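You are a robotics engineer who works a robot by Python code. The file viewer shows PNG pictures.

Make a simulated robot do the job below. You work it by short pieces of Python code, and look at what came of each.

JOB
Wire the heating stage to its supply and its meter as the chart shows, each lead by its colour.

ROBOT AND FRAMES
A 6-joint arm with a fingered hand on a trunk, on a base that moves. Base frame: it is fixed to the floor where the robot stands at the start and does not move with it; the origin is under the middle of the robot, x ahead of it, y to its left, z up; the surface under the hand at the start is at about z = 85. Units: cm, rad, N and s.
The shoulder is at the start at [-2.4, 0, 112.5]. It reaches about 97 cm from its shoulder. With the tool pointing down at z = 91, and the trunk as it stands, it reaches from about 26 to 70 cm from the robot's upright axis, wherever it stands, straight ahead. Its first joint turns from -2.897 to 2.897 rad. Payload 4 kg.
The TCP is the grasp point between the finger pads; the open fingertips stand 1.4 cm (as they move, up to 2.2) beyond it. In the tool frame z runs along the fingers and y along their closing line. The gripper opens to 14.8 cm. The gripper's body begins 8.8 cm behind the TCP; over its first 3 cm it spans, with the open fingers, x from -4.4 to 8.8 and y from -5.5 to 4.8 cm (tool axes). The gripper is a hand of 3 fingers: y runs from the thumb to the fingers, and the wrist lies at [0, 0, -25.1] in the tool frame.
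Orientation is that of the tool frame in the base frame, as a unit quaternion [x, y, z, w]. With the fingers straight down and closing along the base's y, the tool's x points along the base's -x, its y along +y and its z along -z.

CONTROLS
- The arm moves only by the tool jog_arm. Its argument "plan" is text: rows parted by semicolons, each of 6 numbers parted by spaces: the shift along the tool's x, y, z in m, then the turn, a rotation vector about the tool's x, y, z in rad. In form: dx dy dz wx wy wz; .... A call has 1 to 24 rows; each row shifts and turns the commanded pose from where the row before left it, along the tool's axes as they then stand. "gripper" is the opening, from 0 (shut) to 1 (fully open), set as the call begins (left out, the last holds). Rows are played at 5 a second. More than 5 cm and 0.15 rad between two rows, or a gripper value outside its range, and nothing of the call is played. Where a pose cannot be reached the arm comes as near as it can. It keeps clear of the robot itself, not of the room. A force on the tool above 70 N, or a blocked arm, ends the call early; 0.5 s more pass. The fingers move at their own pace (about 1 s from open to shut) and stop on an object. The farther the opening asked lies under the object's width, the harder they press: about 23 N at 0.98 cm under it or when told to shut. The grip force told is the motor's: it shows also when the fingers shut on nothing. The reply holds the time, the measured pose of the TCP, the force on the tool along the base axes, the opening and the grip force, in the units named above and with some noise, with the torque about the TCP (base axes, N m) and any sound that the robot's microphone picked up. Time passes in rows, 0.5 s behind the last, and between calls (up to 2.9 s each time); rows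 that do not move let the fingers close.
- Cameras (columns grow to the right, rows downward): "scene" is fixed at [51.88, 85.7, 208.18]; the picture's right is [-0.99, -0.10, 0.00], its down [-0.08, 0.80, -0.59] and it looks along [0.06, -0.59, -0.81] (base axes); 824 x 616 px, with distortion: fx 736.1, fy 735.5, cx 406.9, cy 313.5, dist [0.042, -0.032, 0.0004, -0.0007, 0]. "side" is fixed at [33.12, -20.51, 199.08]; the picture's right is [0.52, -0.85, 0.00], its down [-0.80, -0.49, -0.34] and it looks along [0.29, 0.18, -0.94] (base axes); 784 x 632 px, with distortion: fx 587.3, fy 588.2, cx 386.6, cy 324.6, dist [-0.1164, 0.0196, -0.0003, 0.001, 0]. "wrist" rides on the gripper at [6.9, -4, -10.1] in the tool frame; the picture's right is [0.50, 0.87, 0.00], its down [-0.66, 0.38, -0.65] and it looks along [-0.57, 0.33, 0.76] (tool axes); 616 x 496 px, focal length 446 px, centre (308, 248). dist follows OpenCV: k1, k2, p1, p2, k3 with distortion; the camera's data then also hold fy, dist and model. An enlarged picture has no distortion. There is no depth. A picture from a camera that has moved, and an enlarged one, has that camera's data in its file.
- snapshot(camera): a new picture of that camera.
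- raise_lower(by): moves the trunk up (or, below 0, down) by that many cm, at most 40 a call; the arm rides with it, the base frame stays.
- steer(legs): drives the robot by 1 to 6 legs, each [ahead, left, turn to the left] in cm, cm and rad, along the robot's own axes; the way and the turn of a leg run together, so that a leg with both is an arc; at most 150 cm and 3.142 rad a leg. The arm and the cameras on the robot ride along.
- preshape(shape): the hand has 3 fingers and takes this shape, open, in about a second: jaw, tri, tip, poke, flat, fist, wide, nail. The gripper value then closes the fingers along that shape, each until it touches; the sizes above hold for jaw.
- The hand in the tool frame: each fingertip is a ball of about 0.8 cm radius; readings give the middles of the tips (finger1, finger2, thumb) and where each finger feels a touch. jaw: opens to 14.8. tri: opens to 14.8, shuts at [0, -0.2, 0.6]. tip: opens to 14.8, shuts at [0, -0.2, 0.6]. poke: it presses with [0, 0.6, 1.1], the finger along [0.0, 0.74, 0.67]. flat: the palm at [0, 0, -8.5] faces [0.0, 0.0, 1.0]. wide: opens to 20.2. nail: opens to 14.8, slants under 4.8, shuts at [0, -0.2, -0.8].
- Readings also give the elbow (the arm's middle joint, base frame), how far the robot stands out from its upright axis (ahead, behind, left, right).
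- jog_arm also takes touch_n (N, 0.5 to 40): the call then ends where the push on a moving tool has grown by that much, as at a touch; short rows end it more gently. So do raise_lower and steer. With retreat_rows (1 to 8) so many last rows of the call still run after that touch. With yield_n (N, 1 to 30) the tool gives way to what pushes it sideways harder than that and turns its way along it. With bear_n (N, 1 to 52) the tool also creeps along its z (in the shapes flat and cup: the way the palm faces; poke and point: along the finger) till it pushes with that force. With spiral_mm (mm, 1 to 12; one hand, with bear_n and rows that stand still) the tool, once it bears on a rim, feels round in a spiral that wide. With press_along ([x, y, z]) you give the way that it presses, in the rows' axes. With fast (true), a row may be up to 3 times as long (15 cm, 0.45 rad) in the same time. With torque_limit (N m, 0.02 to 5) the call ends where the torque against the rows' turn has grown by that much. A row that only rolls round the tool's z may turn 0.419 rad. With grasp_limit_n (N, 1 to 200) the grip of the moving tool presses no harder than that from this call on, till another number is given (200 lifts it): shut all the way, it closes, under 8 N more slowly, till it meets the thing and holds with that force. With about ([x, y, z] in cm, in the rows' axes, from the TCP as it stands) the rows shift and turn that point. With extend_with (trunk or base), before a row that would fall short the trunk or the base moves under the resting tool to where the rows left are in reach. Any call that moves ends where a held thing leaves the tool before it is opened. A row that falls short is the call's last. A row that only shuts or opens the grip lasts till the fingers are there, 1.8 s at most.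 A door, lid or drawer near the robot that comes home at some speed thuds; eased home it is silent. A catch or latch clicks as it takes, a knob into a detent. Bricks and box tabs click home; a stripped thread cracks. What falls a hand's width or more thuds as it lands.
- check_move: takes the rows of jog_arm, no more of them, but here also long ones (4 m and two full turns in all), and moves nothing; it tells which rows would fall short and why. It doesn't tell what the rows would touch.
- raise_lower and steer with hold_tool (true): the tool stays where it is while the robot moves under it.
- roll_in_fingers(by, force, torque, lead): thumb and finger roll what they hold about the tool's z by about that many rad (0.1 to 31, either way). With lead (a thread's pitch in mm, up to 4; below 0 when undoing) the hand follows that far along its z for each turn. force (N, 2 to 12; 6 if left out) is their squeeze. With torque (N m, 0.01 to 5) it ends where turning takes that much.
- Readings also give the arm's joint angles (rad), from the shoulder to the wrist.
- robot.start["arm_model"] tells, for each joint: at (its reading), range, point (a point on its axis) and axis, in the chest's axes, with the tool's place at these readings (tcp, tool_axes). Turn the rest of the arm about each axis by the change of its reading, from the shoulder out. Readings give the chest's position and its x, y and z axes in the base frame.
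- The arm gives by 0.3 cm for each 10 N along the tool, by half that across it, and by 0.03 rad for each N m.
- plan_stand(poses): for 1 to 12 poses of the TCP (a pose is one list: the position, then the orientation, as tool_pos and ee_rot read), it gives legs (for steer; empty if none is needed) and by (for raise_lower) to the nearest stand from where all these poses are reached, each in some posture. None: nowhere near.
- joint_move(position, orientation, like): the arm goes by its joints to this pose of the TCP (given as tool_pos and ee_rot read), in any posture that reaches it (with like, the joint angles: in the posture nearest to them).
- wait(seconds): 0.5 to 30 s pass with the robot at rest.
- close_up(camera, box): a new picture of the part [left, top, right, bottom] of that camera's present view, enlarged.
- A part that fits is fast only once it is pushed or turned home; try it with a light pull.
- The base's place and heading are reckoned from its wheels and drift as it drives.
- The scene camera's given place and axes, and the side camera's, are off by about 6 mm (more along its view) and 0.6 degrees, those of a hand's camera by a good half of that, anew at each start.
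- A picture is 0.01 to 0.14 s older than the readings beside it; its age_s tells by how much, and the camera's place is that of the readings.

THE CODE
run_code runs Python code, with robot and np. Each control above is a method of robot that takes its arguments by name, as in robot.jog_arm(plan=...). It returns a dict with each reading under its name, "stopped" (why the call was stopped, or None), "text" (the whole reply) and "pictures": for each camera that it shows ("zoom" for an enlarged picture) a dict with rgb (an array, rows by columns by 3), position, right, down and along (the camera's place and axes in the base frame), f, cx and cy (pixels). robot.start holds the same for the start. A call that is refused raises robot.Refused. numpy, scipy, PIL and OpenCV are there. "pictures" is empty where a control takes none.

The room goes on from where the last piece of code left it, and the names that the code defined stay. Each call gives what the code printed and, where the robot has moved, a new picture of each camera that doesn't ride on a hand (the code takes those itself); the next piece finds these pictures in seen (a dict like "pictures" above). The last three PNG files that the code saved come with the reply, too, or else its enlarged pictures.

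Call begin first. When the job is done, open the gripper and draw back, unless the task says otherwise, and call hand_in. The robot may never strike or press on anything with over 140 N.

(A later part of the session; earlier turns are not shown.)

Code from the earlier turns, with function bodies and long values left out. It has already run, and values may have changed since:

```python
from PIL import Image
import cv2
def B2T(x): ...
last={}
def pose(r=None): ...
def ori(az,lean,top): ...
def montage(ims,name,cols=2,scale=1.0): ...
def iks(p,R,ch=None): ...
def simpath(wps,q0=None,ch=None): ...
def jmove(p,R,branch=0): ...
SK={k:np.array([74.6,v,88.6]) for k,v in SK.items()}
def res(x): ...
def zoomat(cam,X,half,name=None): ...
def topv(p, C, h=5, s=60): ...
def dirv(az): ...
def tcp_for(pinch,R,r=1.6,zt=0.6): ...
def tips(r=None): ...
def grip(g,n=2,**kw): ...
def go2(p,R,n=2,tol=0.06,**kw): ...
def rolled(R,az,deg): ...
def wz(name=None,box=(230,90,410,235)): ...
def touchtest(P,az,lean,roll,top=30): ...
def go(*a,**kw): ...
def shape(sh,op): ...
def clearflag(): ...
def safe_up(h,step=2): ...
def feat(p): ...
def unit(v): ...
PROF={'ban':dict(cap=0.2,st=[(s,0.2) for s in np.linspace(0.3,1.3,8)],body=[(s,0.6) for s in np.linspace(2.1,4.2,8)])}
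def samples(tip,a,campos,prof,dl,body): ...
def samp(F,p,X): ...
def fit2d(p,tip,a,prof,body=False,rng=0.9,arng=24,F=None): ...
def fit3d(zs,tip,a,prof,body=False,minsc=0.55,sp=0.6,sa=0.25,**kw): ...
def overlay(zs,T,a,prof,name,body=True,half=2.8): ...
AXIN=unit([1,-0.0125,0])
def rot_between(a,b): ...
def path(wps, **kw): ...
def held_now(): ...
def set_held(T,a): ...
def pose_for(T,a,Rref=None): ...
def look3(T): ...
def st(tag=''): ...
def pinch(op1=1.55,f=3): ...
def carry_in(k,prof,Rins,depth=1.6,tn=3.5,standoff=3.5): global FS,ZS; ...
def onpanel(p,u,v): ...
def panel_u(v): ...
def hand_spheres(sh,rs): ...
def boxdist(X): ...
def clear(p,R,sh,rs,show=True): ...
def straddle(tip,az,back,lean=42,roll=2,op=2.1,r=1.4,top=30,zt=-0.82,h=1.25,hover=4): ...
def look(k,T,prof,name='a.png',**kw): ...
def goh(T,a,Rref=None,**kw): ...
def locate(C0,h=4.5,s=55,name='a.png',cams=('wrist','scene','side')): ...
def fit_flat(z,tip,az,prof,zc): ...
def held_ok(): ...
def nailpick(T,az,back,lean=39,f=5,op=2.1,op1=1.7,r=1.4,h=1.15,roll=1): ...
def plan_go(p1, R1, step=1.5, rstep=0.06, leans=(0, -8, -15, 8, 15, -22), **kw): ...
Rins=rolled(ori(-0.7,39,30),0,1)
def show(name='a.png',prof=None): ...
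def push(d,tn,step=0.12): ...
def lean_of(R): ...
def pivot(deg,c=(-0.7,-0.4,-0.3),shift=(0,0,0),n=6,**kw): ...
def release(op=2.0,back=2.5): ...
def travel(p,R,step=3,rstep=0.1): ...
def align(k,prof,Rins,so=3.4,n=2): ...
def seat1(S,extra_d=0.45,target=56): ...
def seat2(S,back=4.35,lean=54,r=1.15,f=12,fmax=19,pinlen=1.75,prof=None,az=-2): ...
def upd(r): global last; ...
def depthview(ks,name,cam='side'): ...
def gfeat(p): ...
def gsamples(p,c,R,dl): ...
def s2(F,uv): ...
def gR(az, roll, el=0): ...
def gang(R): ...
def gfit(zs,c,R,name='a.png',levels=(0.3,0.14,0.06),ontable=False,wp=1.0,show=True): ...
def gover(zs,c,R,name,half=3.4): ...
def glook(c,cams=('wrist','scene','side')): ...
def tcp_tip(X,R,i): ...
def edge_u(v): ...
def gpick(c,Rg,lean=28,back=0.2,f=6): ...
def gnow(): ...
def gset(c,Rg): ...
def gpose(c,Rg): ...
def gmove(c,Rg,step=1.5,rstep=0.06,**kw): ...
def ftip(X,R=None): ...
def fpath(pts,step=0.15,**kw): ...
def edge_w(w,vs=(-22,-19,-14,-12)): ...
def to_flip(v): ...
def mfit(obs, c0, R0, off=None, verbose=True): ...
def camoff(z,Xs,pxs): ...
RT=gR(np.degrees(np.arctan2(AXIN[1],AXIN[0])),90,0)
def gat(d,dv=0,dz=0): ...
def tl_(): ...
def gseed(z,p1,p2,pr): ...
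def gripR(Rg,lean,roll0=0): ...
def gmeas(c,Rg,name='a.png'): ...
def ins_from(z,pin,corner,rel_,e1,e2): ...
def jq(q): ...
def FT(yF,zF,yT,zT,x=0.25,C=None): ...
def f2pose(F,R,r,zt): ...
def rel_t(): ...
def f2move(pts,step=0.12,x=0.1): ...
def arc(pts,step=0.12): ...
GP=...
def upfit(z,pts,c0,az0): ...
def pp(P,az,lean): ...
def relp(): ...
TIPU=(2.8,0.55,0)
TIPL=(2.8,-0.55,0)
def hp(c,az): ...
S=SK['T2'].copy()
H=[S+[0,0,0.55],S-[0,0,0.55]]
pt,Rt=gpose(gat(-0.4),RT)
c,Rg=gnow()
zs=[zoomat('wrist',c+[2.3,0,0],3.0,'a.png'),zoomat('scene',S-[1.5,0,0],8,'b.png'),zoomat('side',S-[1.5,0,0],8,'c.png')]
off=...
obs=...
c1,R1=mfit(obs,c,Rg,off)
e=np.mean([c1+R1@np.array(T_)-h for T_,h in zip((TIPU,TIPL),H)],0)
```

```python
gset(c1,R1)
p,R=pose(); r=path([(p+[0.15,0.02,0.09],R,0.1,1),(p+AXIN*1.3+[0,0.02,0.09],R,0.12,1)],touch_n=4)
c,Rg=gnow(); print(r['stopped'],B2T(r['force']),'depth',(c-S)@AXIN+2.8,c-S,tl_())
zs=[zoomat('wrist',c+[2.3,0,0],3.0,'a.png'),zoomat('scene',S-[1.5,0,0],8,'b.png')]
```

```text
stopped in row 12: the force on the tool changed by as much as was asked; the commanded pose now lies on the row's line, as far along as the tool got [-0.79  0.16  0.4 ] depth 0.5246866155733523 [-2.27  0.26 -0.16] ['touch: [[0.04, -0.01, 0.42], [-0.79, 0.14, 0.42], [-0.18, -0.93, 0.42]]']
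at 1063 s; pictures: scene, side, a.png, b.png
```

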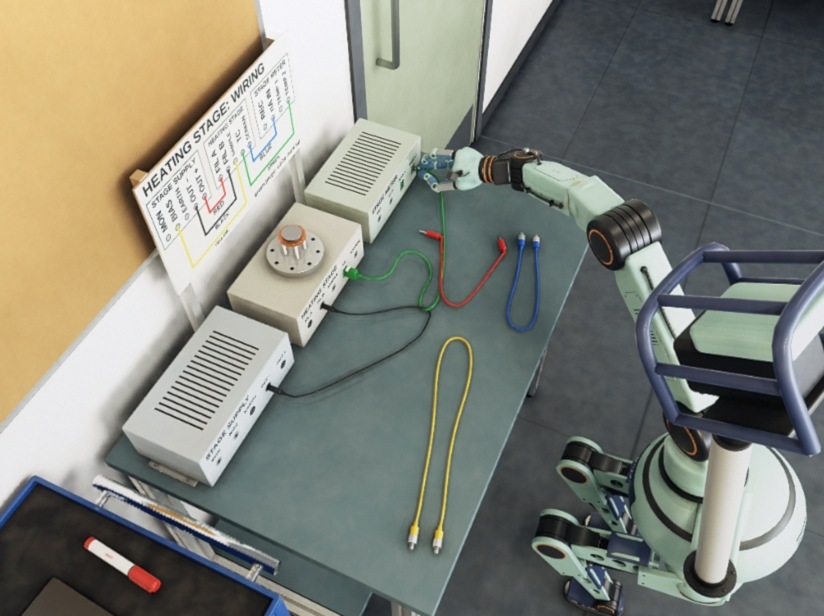

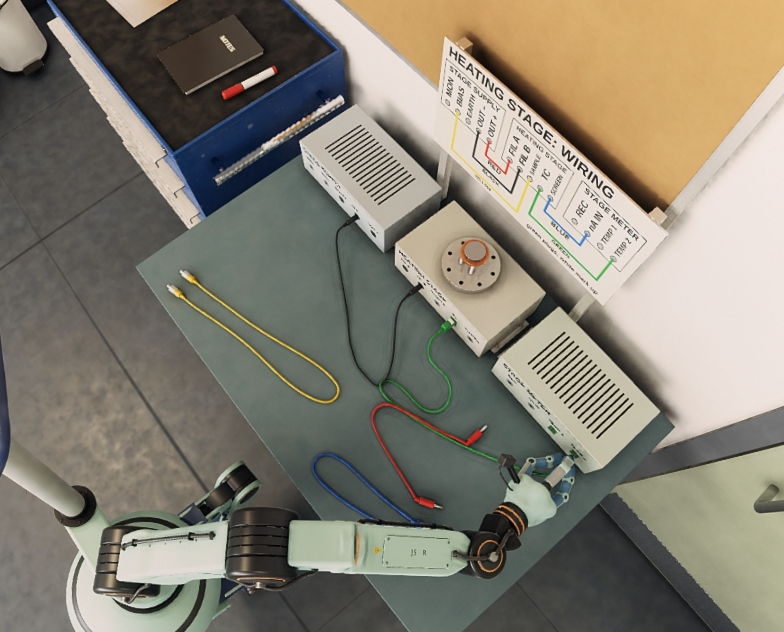

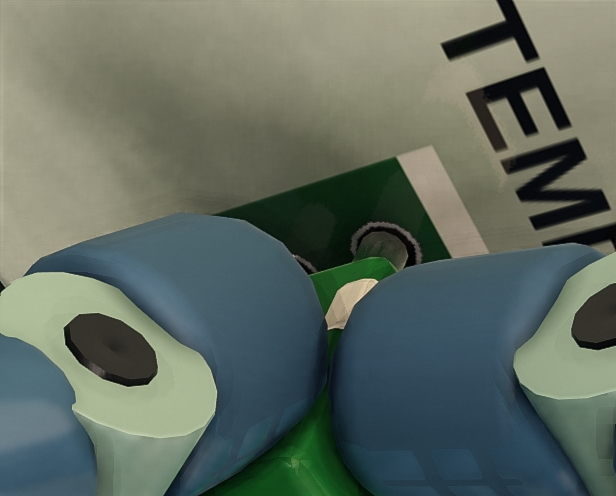

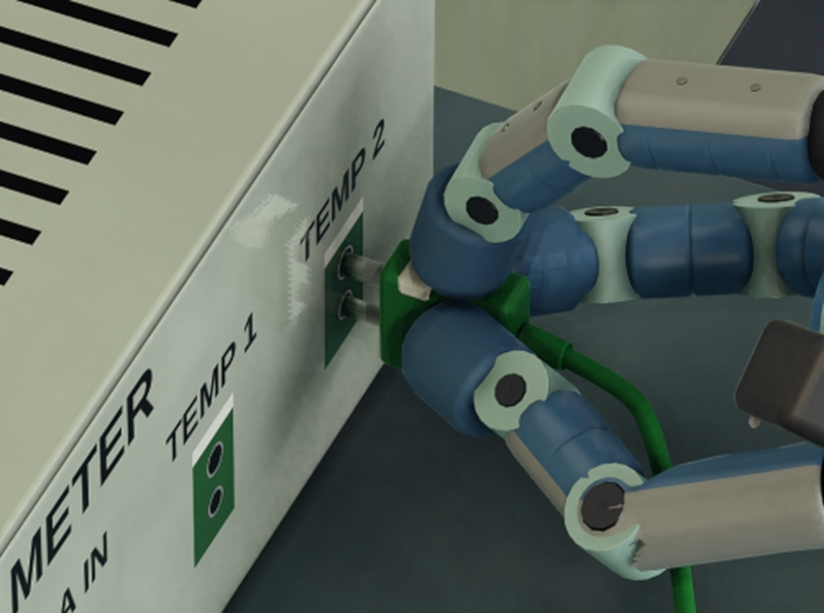

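```python
p,R=pose(); r=path([(p+AXIN*1.55,R,0.12,1)],touch_n=16)
c,Rg=gnow(); print(r['text'][-500:]); print(r['stopped'],B2T(r['force']),'depth',(c-S)@AXIN+2.8,c-S,tl_())
zs=[zoomat('side',S-[1.5,0,0],8,'a.png'),zoomat('scene',S-[1.5,0,0],8,'b.png')]
```

```text
>>> 1065.7 heard: snap
1.29, 0.38]]
touch: [[-0.08, 0.04, 0.31], [-0.81, 0.17, 0.47], [-0.17, -0.89, 0.35]]
joint angles: [0.691, 0.632, 0.0, 1.196, -1.384, -0.702, 2.279]
elbow: [23.0, -6.98, 109.43]
joints allow a turn about the tool's z of: [0.698, -5.236]
trunk travel left (down, up): [-2.7, 29.0]
robot x, y, heading: [5.25, 15.77, -0.32]
stands out: [73.7, 31.1, 35.9, 43.6]
chest position: [0.98, 17.53, 87.79]
chest axes: [[0.921, -0.3061, -0.2409], [0.3153, 0.949, -0.0002], [0.2287, -0.0758, 0.9705]]
heard: snap
None [-10.97   1.29   1.7 ] depth 1.4807574771529413 [-1.32  0.11 -0.03] ['touch: [[-0.08, 0.04, 0.31], [-0.81, 0.17, 0.47], [-0.17, -0.89, 0.35]]', 'heard: snap']
at 1066 s; pictures: scene, side, a.png, b.png
```

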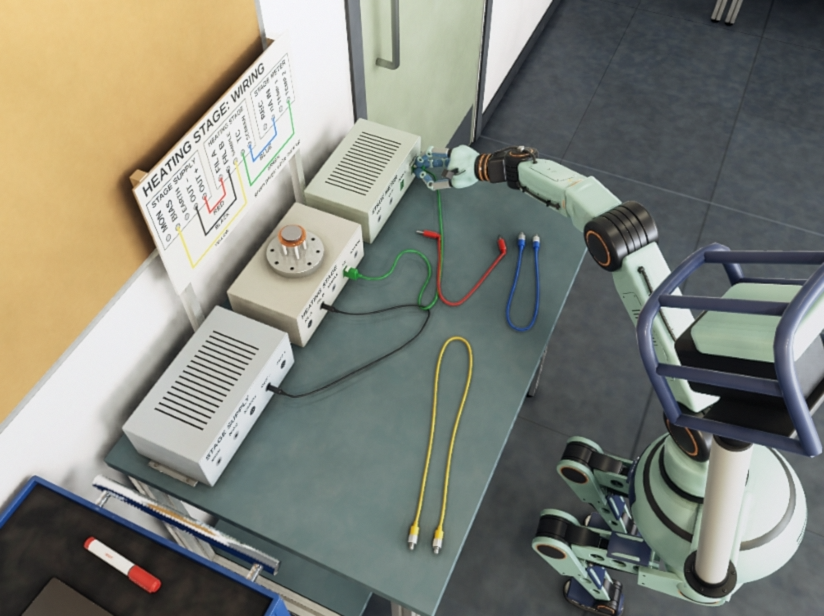

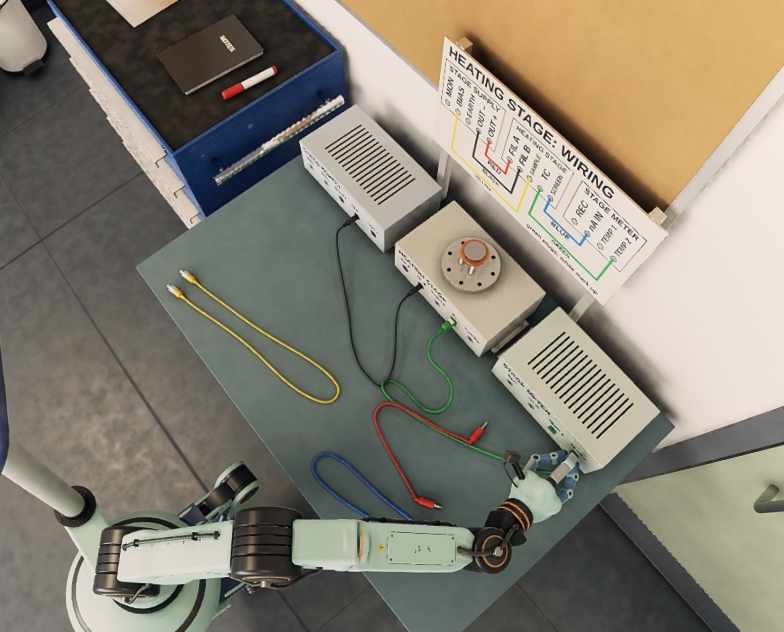

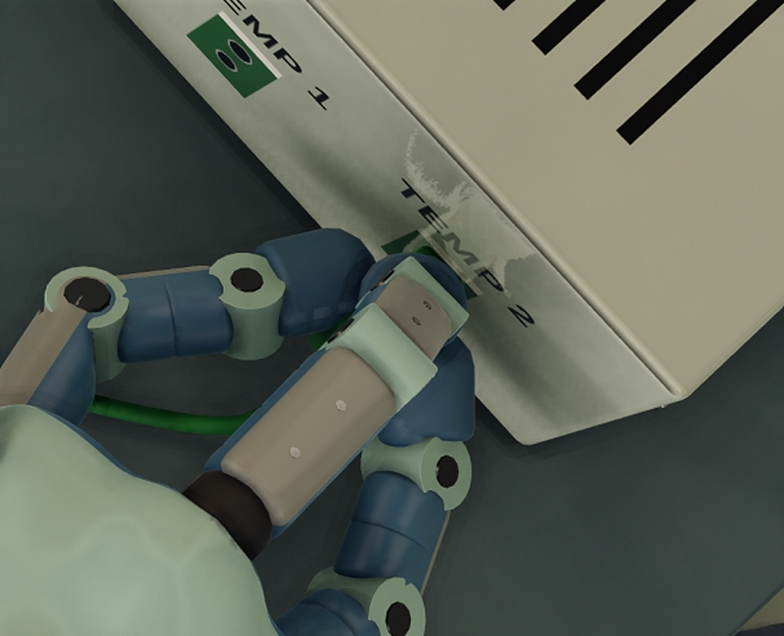

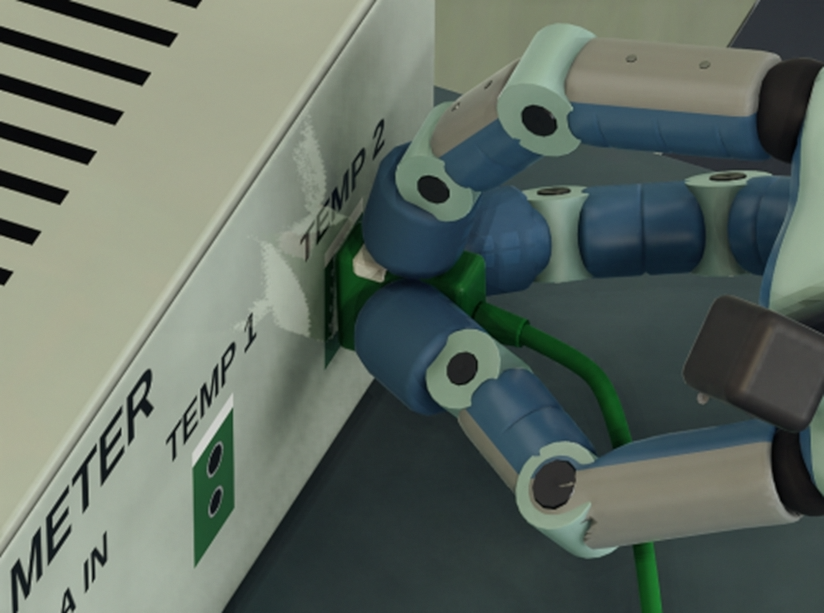

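```python
release(2.8,2.0)
p,R=pose(); go(p+[-3,0,4],R,step=1.5,quiet=True)
a=zoomat('scene',S-[1.5,0,0],8); b=zoomat('side',S-[1.5,0,0],8); c_=zoomat('scene',SK['TC']-[1.5,0,0],8); d=zoomat('side',SK['TC']-[1.5,0,0],8)
montage([x['rgb'][:600,:780] for x in (a,b,c_,d)],'a.png',2,0.7)
zoomat('side',[56,2,85.5],18,'b.png'); zoomat('scene',[56,2,85.5],18,'c.png')
```

```text
at 1071 s; pictures: scene, side, a.png, b.png, c.png
```

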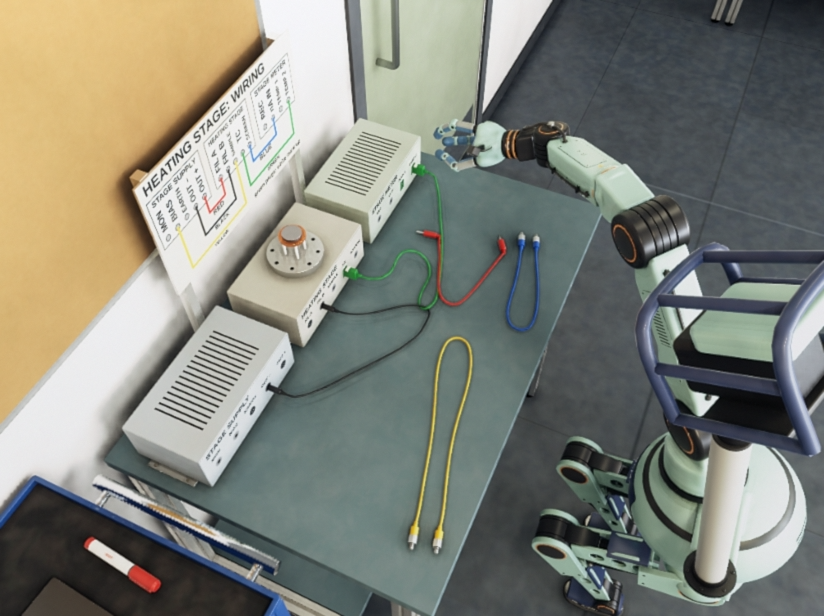

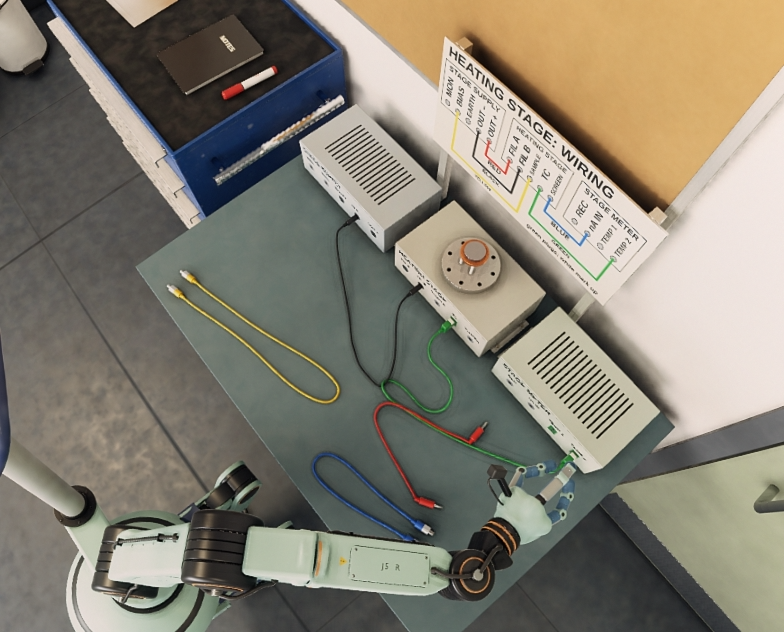

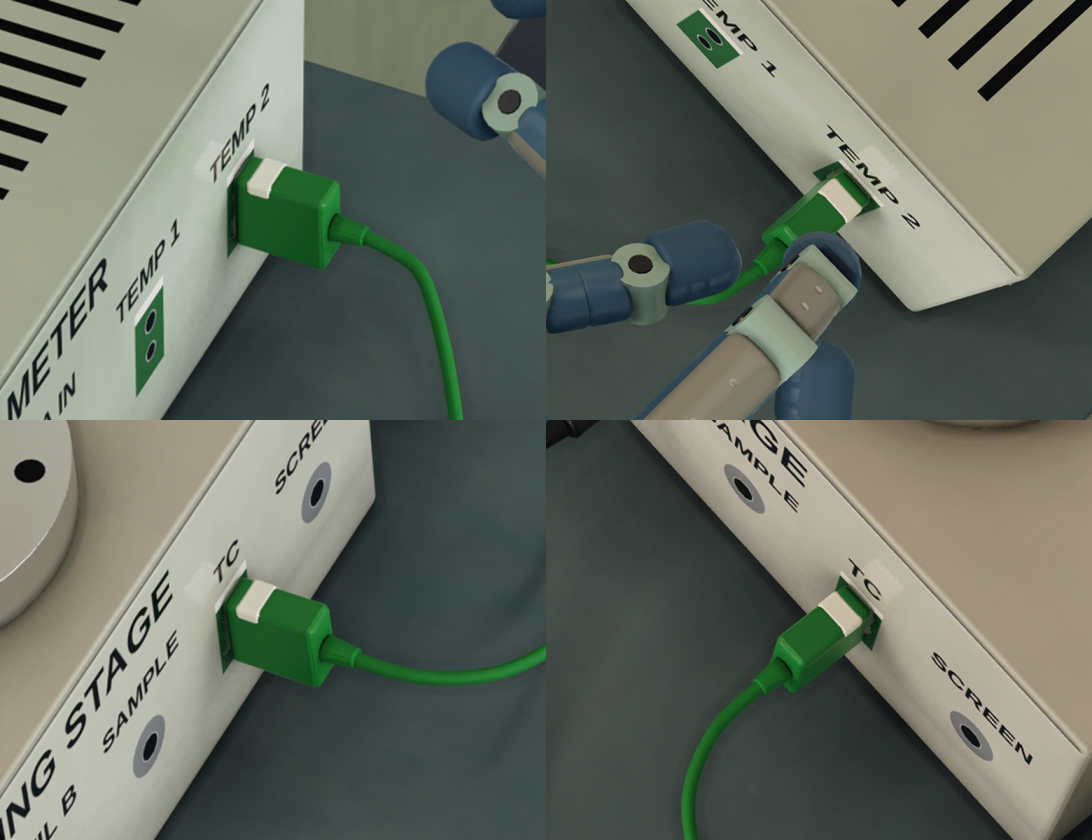

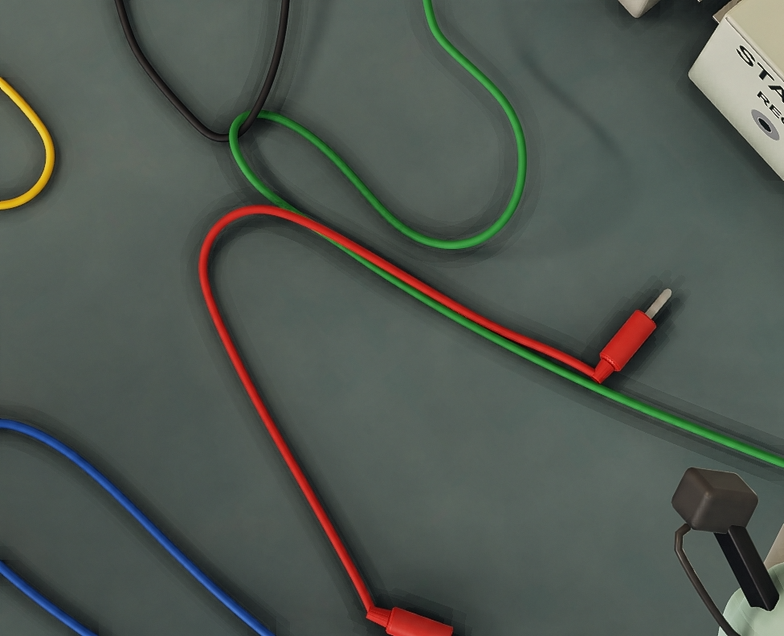

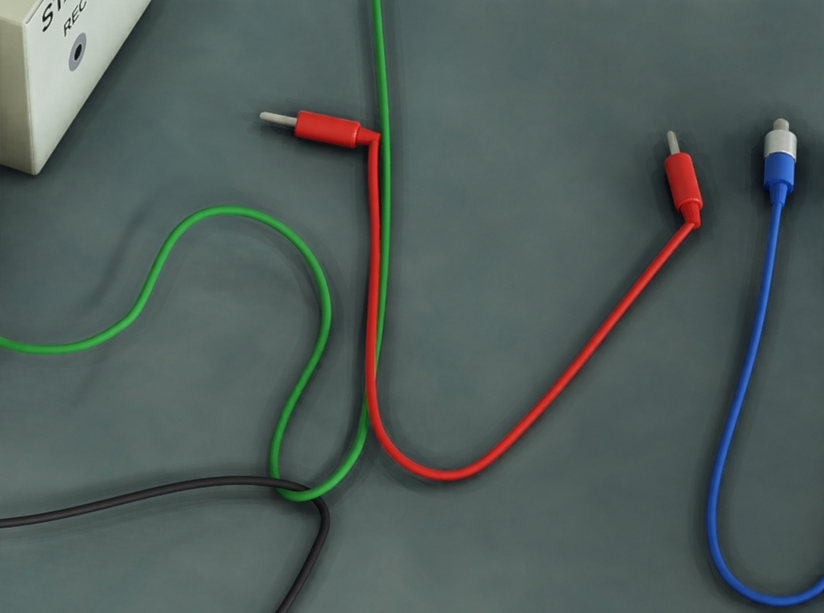

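```python
print(PROF, lean_of(Rins), Rins)
zz=locate([48,-9.5,85.6],cams=('scene','side'))
```

```text
{'ban': {'cap': 0.2, 'st': [(np.float64(0.3), 0.2), (np.float64(0.44285714285714284), 0.2), (np.float64(0.5857142857142856), 0.2), (np.float64(0.7285714285714285), 0.2), (np.float64(0.8714285714285714), 0.2), (np.float64(1.0142857142857142), 0.2), (np.float64(1.157142857142857), 0.2), (np.float64(1.3), 0.2)], 'body': [(np.float64(2.1), 0.6), (np.float64(2.4), 0.6), (np.float64(2.7), 0.6), (np.float64(3.0), 0.6), (np.float64(3.3), 0.6), (np.float64(3.6), 0.6), (np.float64(3.9), 0.6), (np.float64(4.2), 0.6)]}} 38.99855983415161 [[ 0.68  0.38  0.63]
 [ 0.48 -0.88  0.01]
 [ 0.55  0.3  -0.78]]
at 1071 s; pictures: a.png
```

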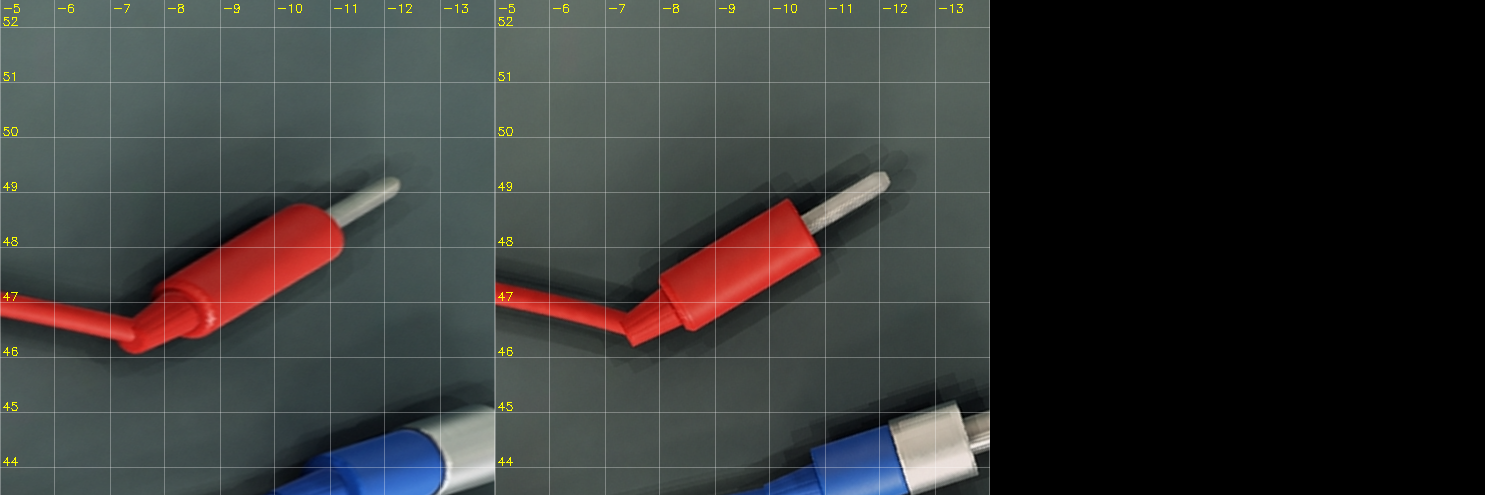

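```python
def plan_view(z,C,p,R,sh,rs,name='a.png',h=8,s=50,zmax=87.5):
    C=np.array(C,float); im=np.ascontiguousarray(topv(z,C,h,s))
    for nm,c,rr in hand_spheres(sh,rs):
        X=p+R@c
        if X[2]-rr<zmax:
            x=int((C[1]+h-X[1])*s); y=int((C[0]+h-X[0])*s)
            cv2.circle(im,(x,y),int(rr*s),(255,255,0),1); cv2.putText(im,'%.1f'%(X[2]-rr-85),(x-12,y+4),0,0.45,(255,255,255),1)
    Image.fromarray(im).save(name)
T=np.array([49.25,-12.2,85.6]); az=-60
R=rolled(ori(az,39,30),az,1); p=tcp_for(np.array([T[0],T[1],86.15])-4.05*dirv(az),R,1.4,-0.82)
z=zoomat('side',[45,-9,85.6],12)
plan_view(z,[45,-9,85.6],p,R,'nail',1.85)
print(iks(p,R))
```

```text
[(array([ 0.35,  0.02,  0.  ,  1.94,  2.42, -0.52, -0.8 ]), True), (array([ 0.35,  0.02,  0.  ,  1.94, -0.73,  0.52,  2.34]), True)]
at 1071 s; pictures: a.png
```

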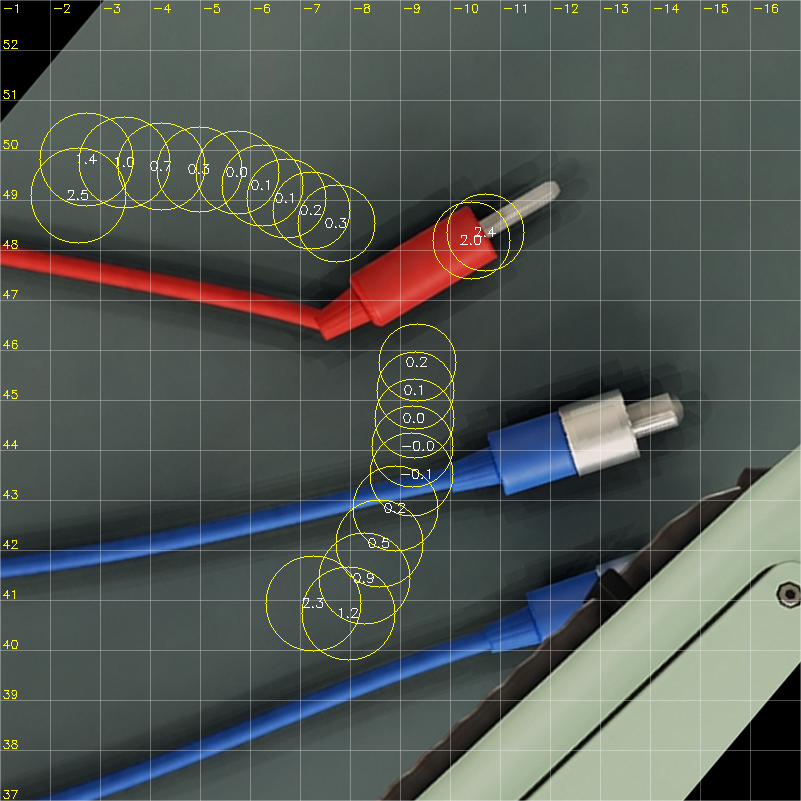

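```python
p,R=pose(); go(p+[-6,3,7],R,step=2.5,quiet=True)
Rv=ori(-60,25,30); pv=np.array([48,-9.5,102.])
print(iks(pv,Rv),last['joint angles'])
jmove(pv,Rv,1)
shape('nail',8)
go(tcp_for([47.2,-8.7,92],Rv,1.4,-0.82),Rv,step=2,quiet=True)
zz=locate([48,-9.8,85.6])
T,az=fit_flat(zz[0],(49.25,-12.2),-60,PROF['ban'],85.6)
```

```text
[(array([ 0.47,  0.02,  0.  ,  1.37,  3.  , -1.17, -1.45]), False), (array([ 0.47,  0.02,  0.  ,  1.37, -0.15,  1.17,  1.69]), True)] [0.846, 0.213, 0.0, 1.482, -1.56, -0.84, 2.485]
jmove [ 47.9   -9.51 101.92] [0.468, 0.024, 0.0, 1.37, -0.154, 1.173, 1.695] None []
grip 8.04 0.1 [[4.22, 2.35, 0.64], [-4.17, 2.34, 0.6], [-0.06, -4.78, 0.47]] F [-0.06  0.02 -0.09] []
flat [ 49.18 -12.28  85.6 ] az -58.6 score 0.84
at 1080 s; pictures: scene, side, a.png
```

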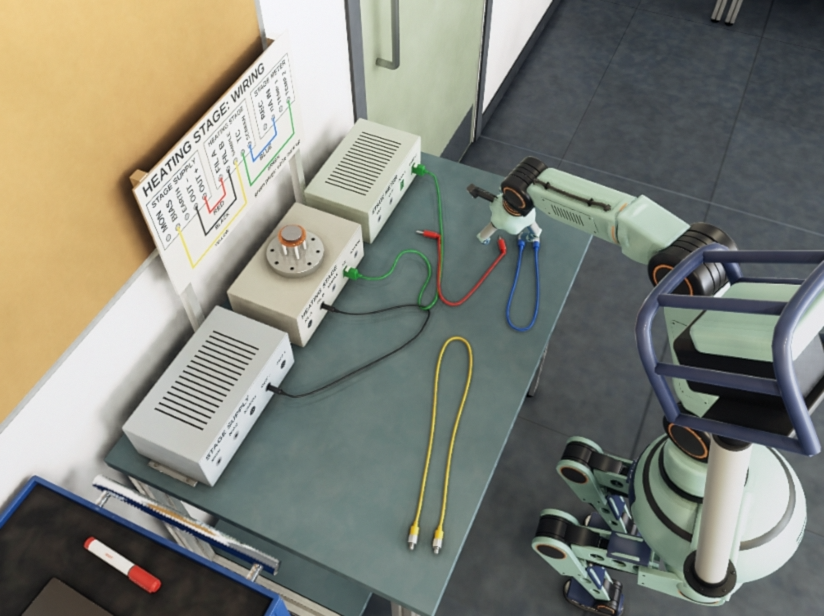

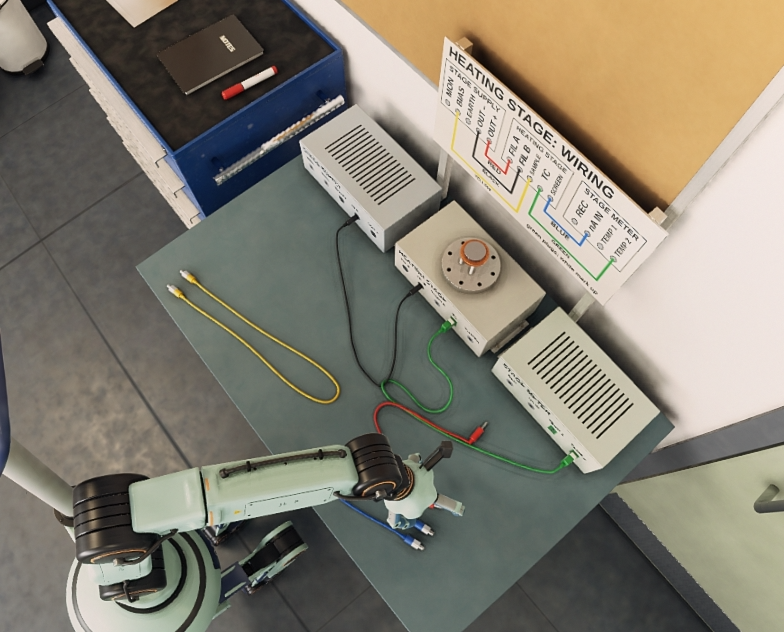

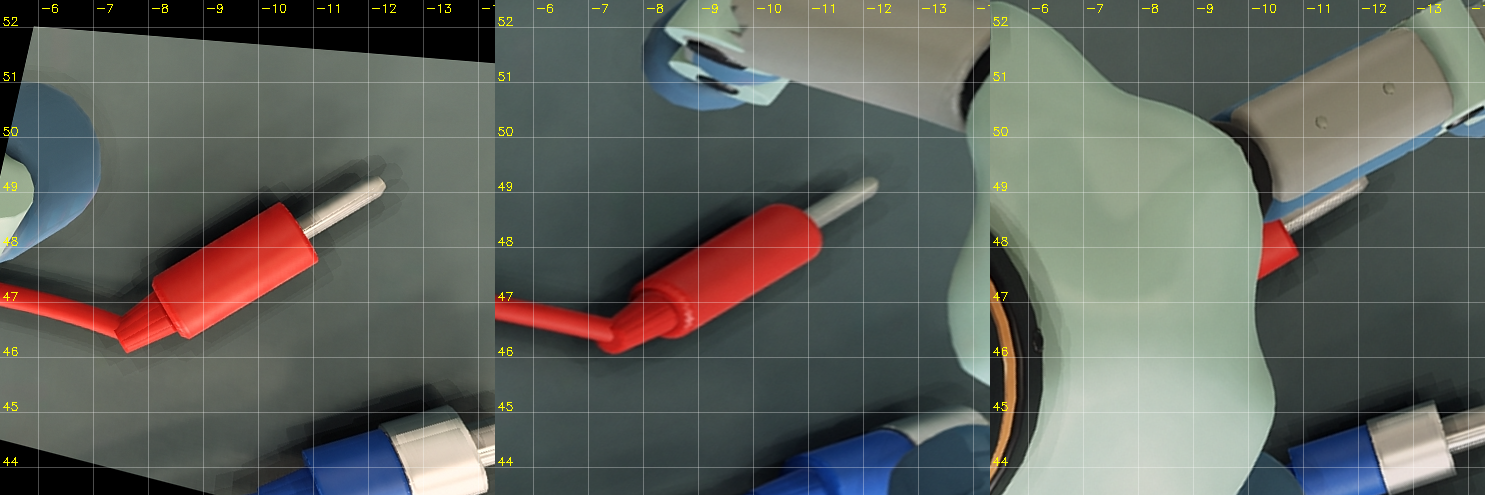

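```python
grip(2.3/14.8,6,grasp_limit_n=200)
R=ori(az,22,30); pin=np.array([T[0],T[1],85+1.32])-3.3*dirv(az); p=tcp_for(pin,R,1.4,-0.82)
go2(p+[0,0,1.6],R,step=1.2)
path([(p,R,0.2,1)],touch_n=2.5); print(tips()-[0,0,85],tl_(),last['stopped'])
p,R=pose(); path([(p+4.5*dirv(az+90),R,0.3,1)]); print(tl_(),B2T(last['force']))
p,R=pose(); path([(p-0.3*dirv(az+90),R,0.3,1),(p-0.3*dirv(az+90)+[0,0,5],R,1,1)])
grip(8/14.8,5)
zz=locate([51.5,-7.5,85.6])
```

```text
grip 2.31 0.0 [[1.72, 0.87, -0.85], [-1.64, 1.11, -0.77], [0.04, -2.05, -0.74]] F [ 0.19 -0.04 -0.08] []
go2 err [0.01 0.05 0.06] ang 0.010 F [ 0.41 -0.28  0.  ] []
[[ 48.96 -11.51   2.44]
 [ 46.02 -10.31   1.32]
 [ 49.01  -8.36   1.24]] ['touch: [-, [-3.69, 2.3, -0.73], -]'] None
[] [-0.06 -0.76  0.5 ]
grip 8.0 0.0 [[4.24, 2.42, 0.68], [-4.2, 2.43, 0.59], [-0.02, -4.79, 0.69]] F [-0.18 -0.07  0.18] []
at 1094 s; pictures: scene, side, a.png
```

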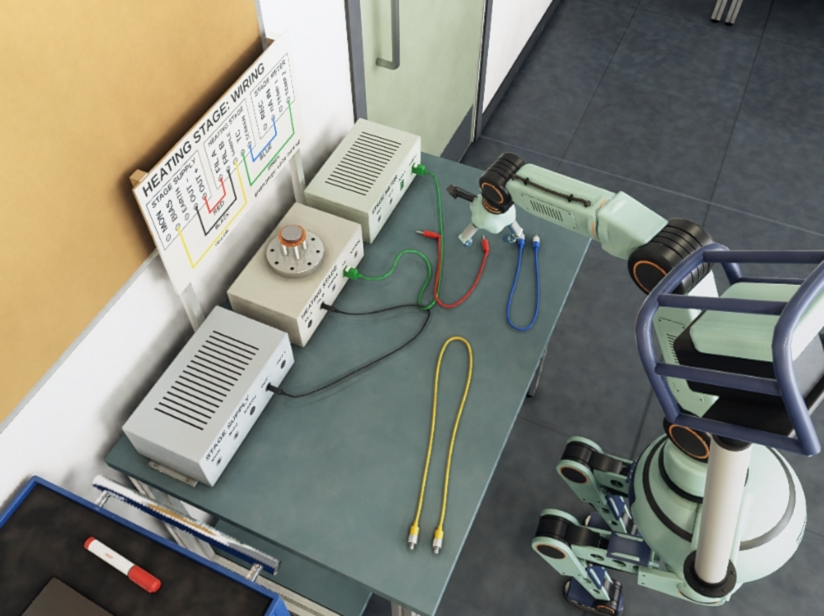

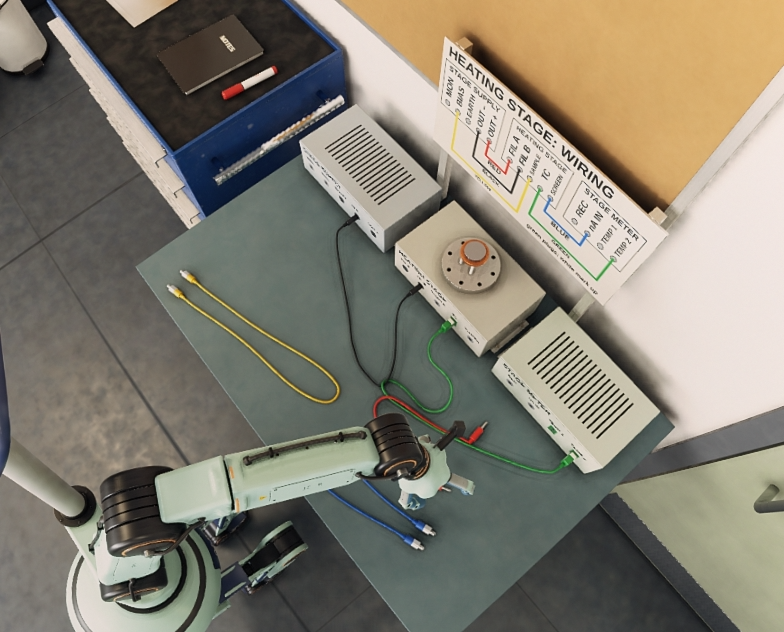

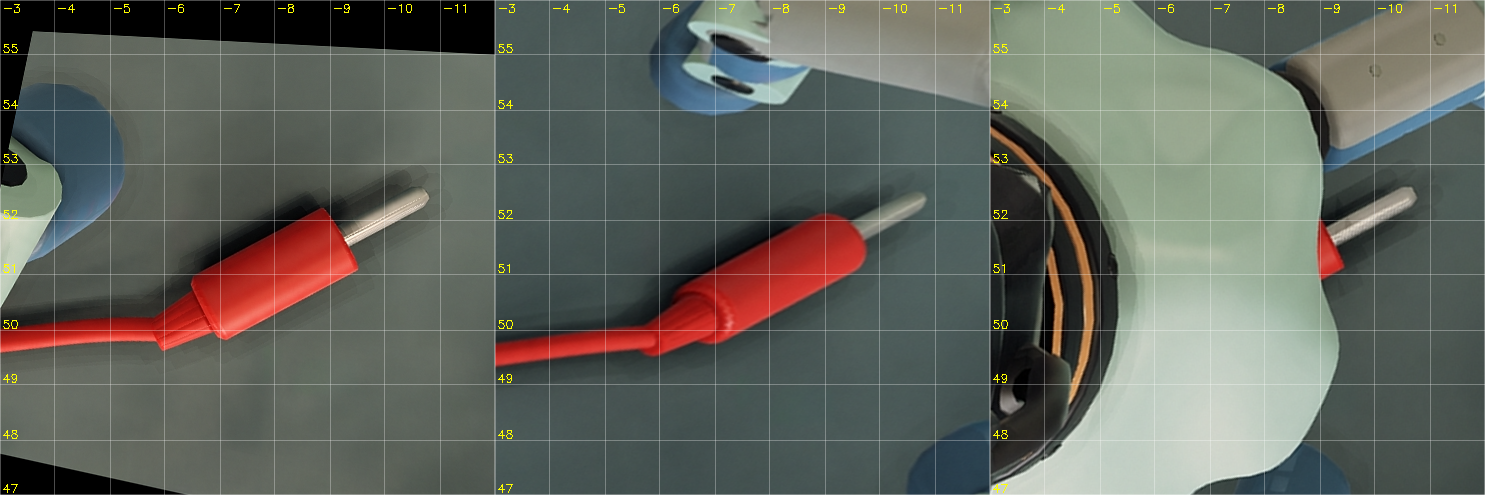

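```python
T,az=fit_flat(zz[0],(52.5,-10.8),-62,PROF['ban'],85.6)
def hp(pin,az,lean=39,r=1.4): 
    R=rolled(ori(az,lean,30),az,1); return tcp_for(pin,R,r,-0.82),R
S=SK['FILA'].copy()
w0=hp(T-4.05*dirv(az)+[0,0,0.5],az)
wps=[hp([55,0,96],-40),hp([62,18,97],-10),hp([65.5,28.5,94],0)]
ok,qs=simpath([w0,(w0[0]+[0,0,3.5],w0[1])]+wps+[hp([67.4,28.5,89],0)]); print(ok,np.abs(np.diff(qs,axis=0)).max(),qs.min(0),qs.max(0))
assert ok
grip(2.1/14.8,6,grasp_limit_n=200)
nailpick(T,az,4.05)
show()
```

```text
flat [ 52.46 -10.77  85.6 ] az -61.8 score 0.76
True 0.09323131445080346 [-0.25 -0.02  0.    1.41 -0.75  0.54  1.46] [ 0.4   0.29  0.    1.84 -0.16  0.97  2.42]
grip 2.06 0.1 [[1.61, 0.84, -0.81], [-1.67, 0.93, -0.82], [0.02, -1.81, -0.85]] F [0.07 0.08 0.06] []
clear box 16.99 cam table -0.12 f20
go2 err [-0.16  0.03 -0.09] ang 0.009 F [-0.51 -0.38 -0.1 ] []
STOP stopped in row 9: the force on the tool changed by as much as was asked; the commanded pose now lies on the row's line, as far along as the tool got
[[51.49 -9.    2.77]
 [49.12 -7.95  1.07]
 [51.82 -6.39  1.14]] ['touch: [-, [-3.84, 1.76, -0.82], -]']
bear [51.08 -8.13 85.94] [[1.41, 0.74, -0.78], [-1.26, 0.92, -0.82], [0.0, -1.76, -0.77]] [87.54 86.16 86.03] [ 0.47 -0.24  4.06] 0.1 ['touch: [-, [-3.57, 1.65, -0.78], -]']
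grip 0.81 5.3 [[0.65, 0.32, -1.11], [-1.02, 0.92, -0.84], [0.05, -1.36, -0.84]] F [-0.25 -0.04  4.18] ['touch: [[0.08, 0.08, -0.35], [-0.9, 0.13, -0.11], [-0.52, -0.78, -0.05]]']
lifted t 1107.8 tip [ 52.32 -10.87  88.89] op 0.79 3.4 F [0.47 0.79 0.8 ] [[0.23, 0.28, -0.08], [-0.87, 0.12, -0.1], [-0.5, -0.9, -0.15]] None
[[0.67, 0.36, -0.92], [-1.12, 0.77, -0.77], [0.0, -1.46, -0.76]]
at 1108 s; pictures: scene, side, a.png
```

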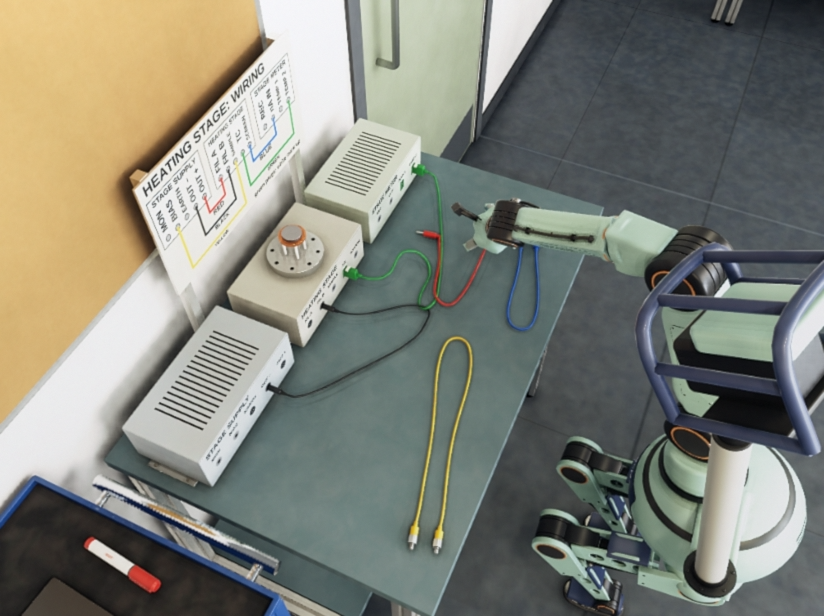

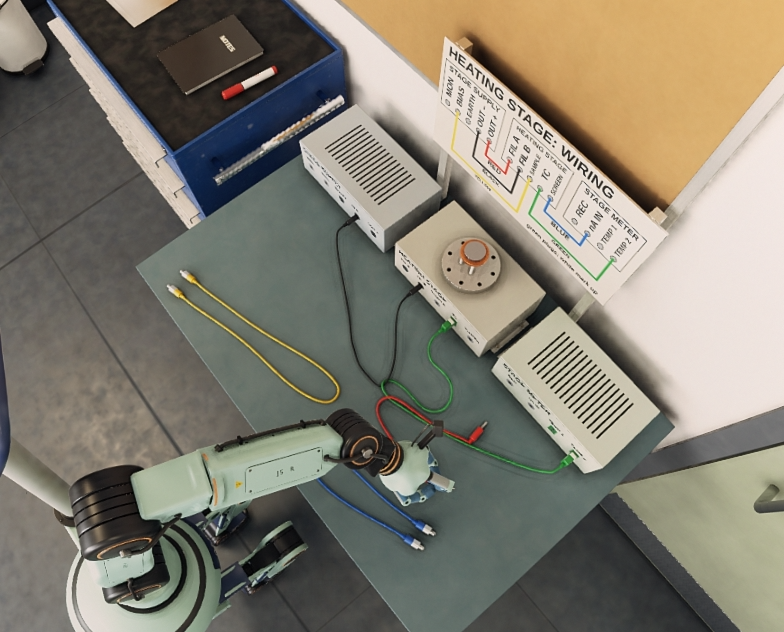

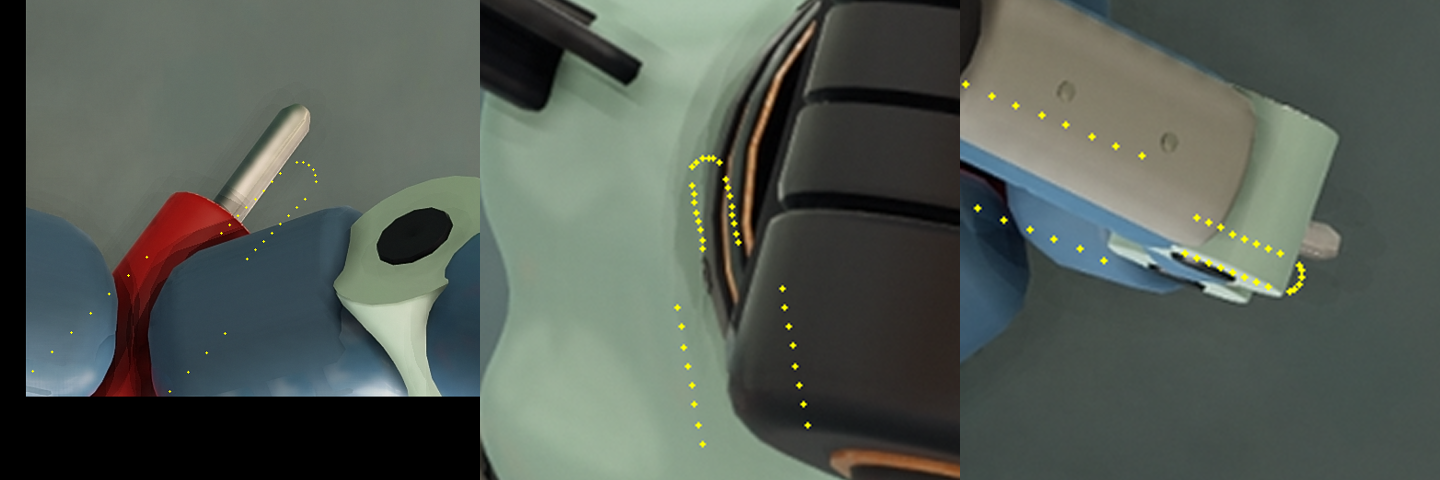

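```python
path([(w[0],w[1],3,0.1) for w in wps]); st('carried'); held_ok()
align('FILA',PROF['ban'],Rins)
```

```text
carried t 1111.5 tip [69.63 28.57 93.2 ] op 0.82 2.7 F [ 0.28  0.41 -0.2 ] [[0.29, 0.19, -0.07], [-0.88, 0.07, -0.16], [-0.46, -0.87, -0.14]] None
path rate 0.02 dl 0
wrist shift [0. 0. 0.] score 0.94
fit [('wrist', np.float32(0.87), 0.0, -0.0), ('scene', np.float32(0.49), 0.67, -6.7), ('side', np.float32(0.2), 0.22, 2.3)] tip [71.91 28.93 88.57] az 6.9 el -5.3
Traceback (most recent call last):
  File "code230", line 2, in <module>
    align('FILA',PROF['ban'],Rins)
    ~~~~~^^^^^^^^^^^^^^^^^^^^^^^^^
  File "code60", line 12, in align
    if ng<2: raise Short('pin not seen well')
             ^^^^^^^^^^^^^^^^^^^^^^^^^^^^^^^^
Short: pin not seen well
at 1113 s; pictures: scene, side, b.png
```

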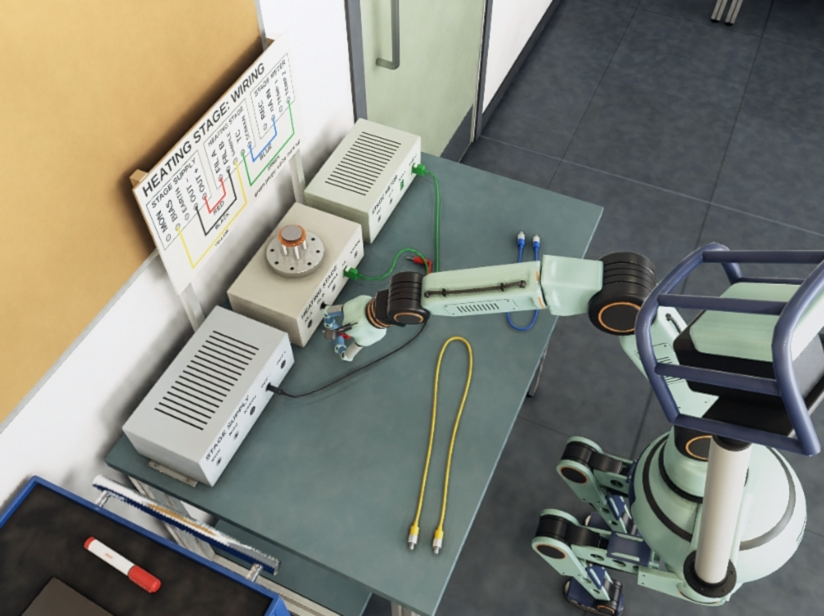

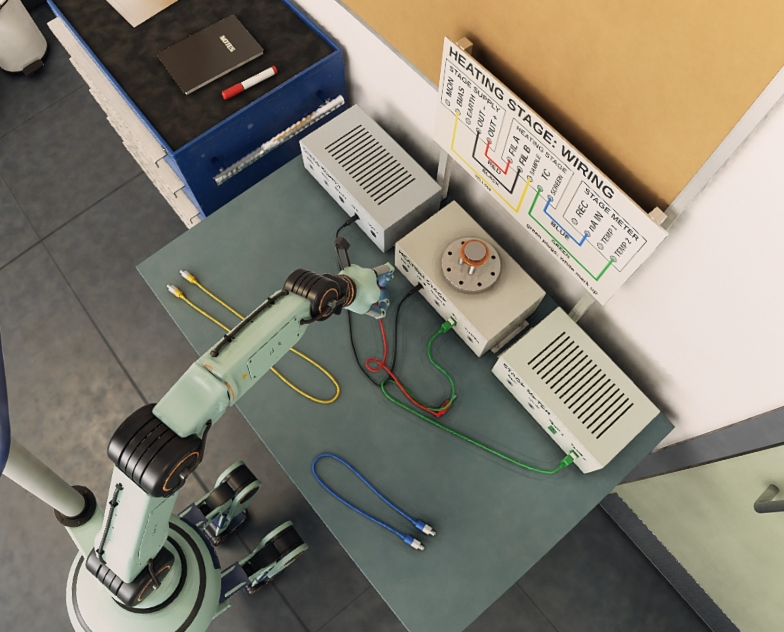

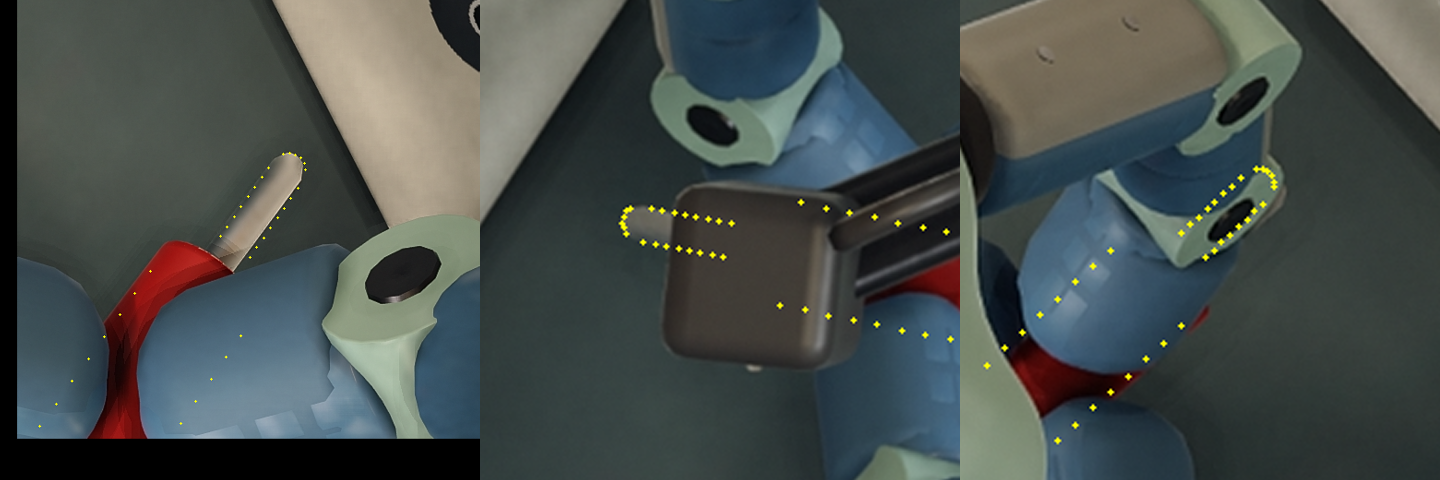

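```python
S=SK['FILA'].copy()
T2=np.array([71.91,28.93,88.57]); a2=unit(np.array([np.cos(np.radians(6.9)),np.sin(np.radians(6.9)),-0.09]))
set_held(T2,a2)
Rl=rolled(Rins,0,-16)
goh(S-3.3*AXIN,AXIN,Rl,step=1,rstep=0.08,still=1,quiet=True); st(); print(lean_of(pose()[1]))
T2,a2,ng=look('FILA',held_now()[0],PROF['ban'],'b.png')
```

```text
t 1114.0 tip [71.69 28.72 88.96] op 0.82 3.5 F [ 0.03  0.22 -0.4 ] [[0.21, 0.05, -0.15], [-0.92, 0.21, -0.14], [-0.53, -0.89, -0.15]] None
47.2784717644453
wrist shift [-0.15 -0.1  -0.05] score 0.96
fit [('wrist', np.float32(0.77), 0.02, -1.8), ('scene', np.float32(0.6), 0.05, 11.7), ('side', np.float32(0.85), 0.02, -6.1)] tip [71.73 28.42 88.64] az -8.7 el -7.2
at 1114 s; pictures: scene, side, b.png
```

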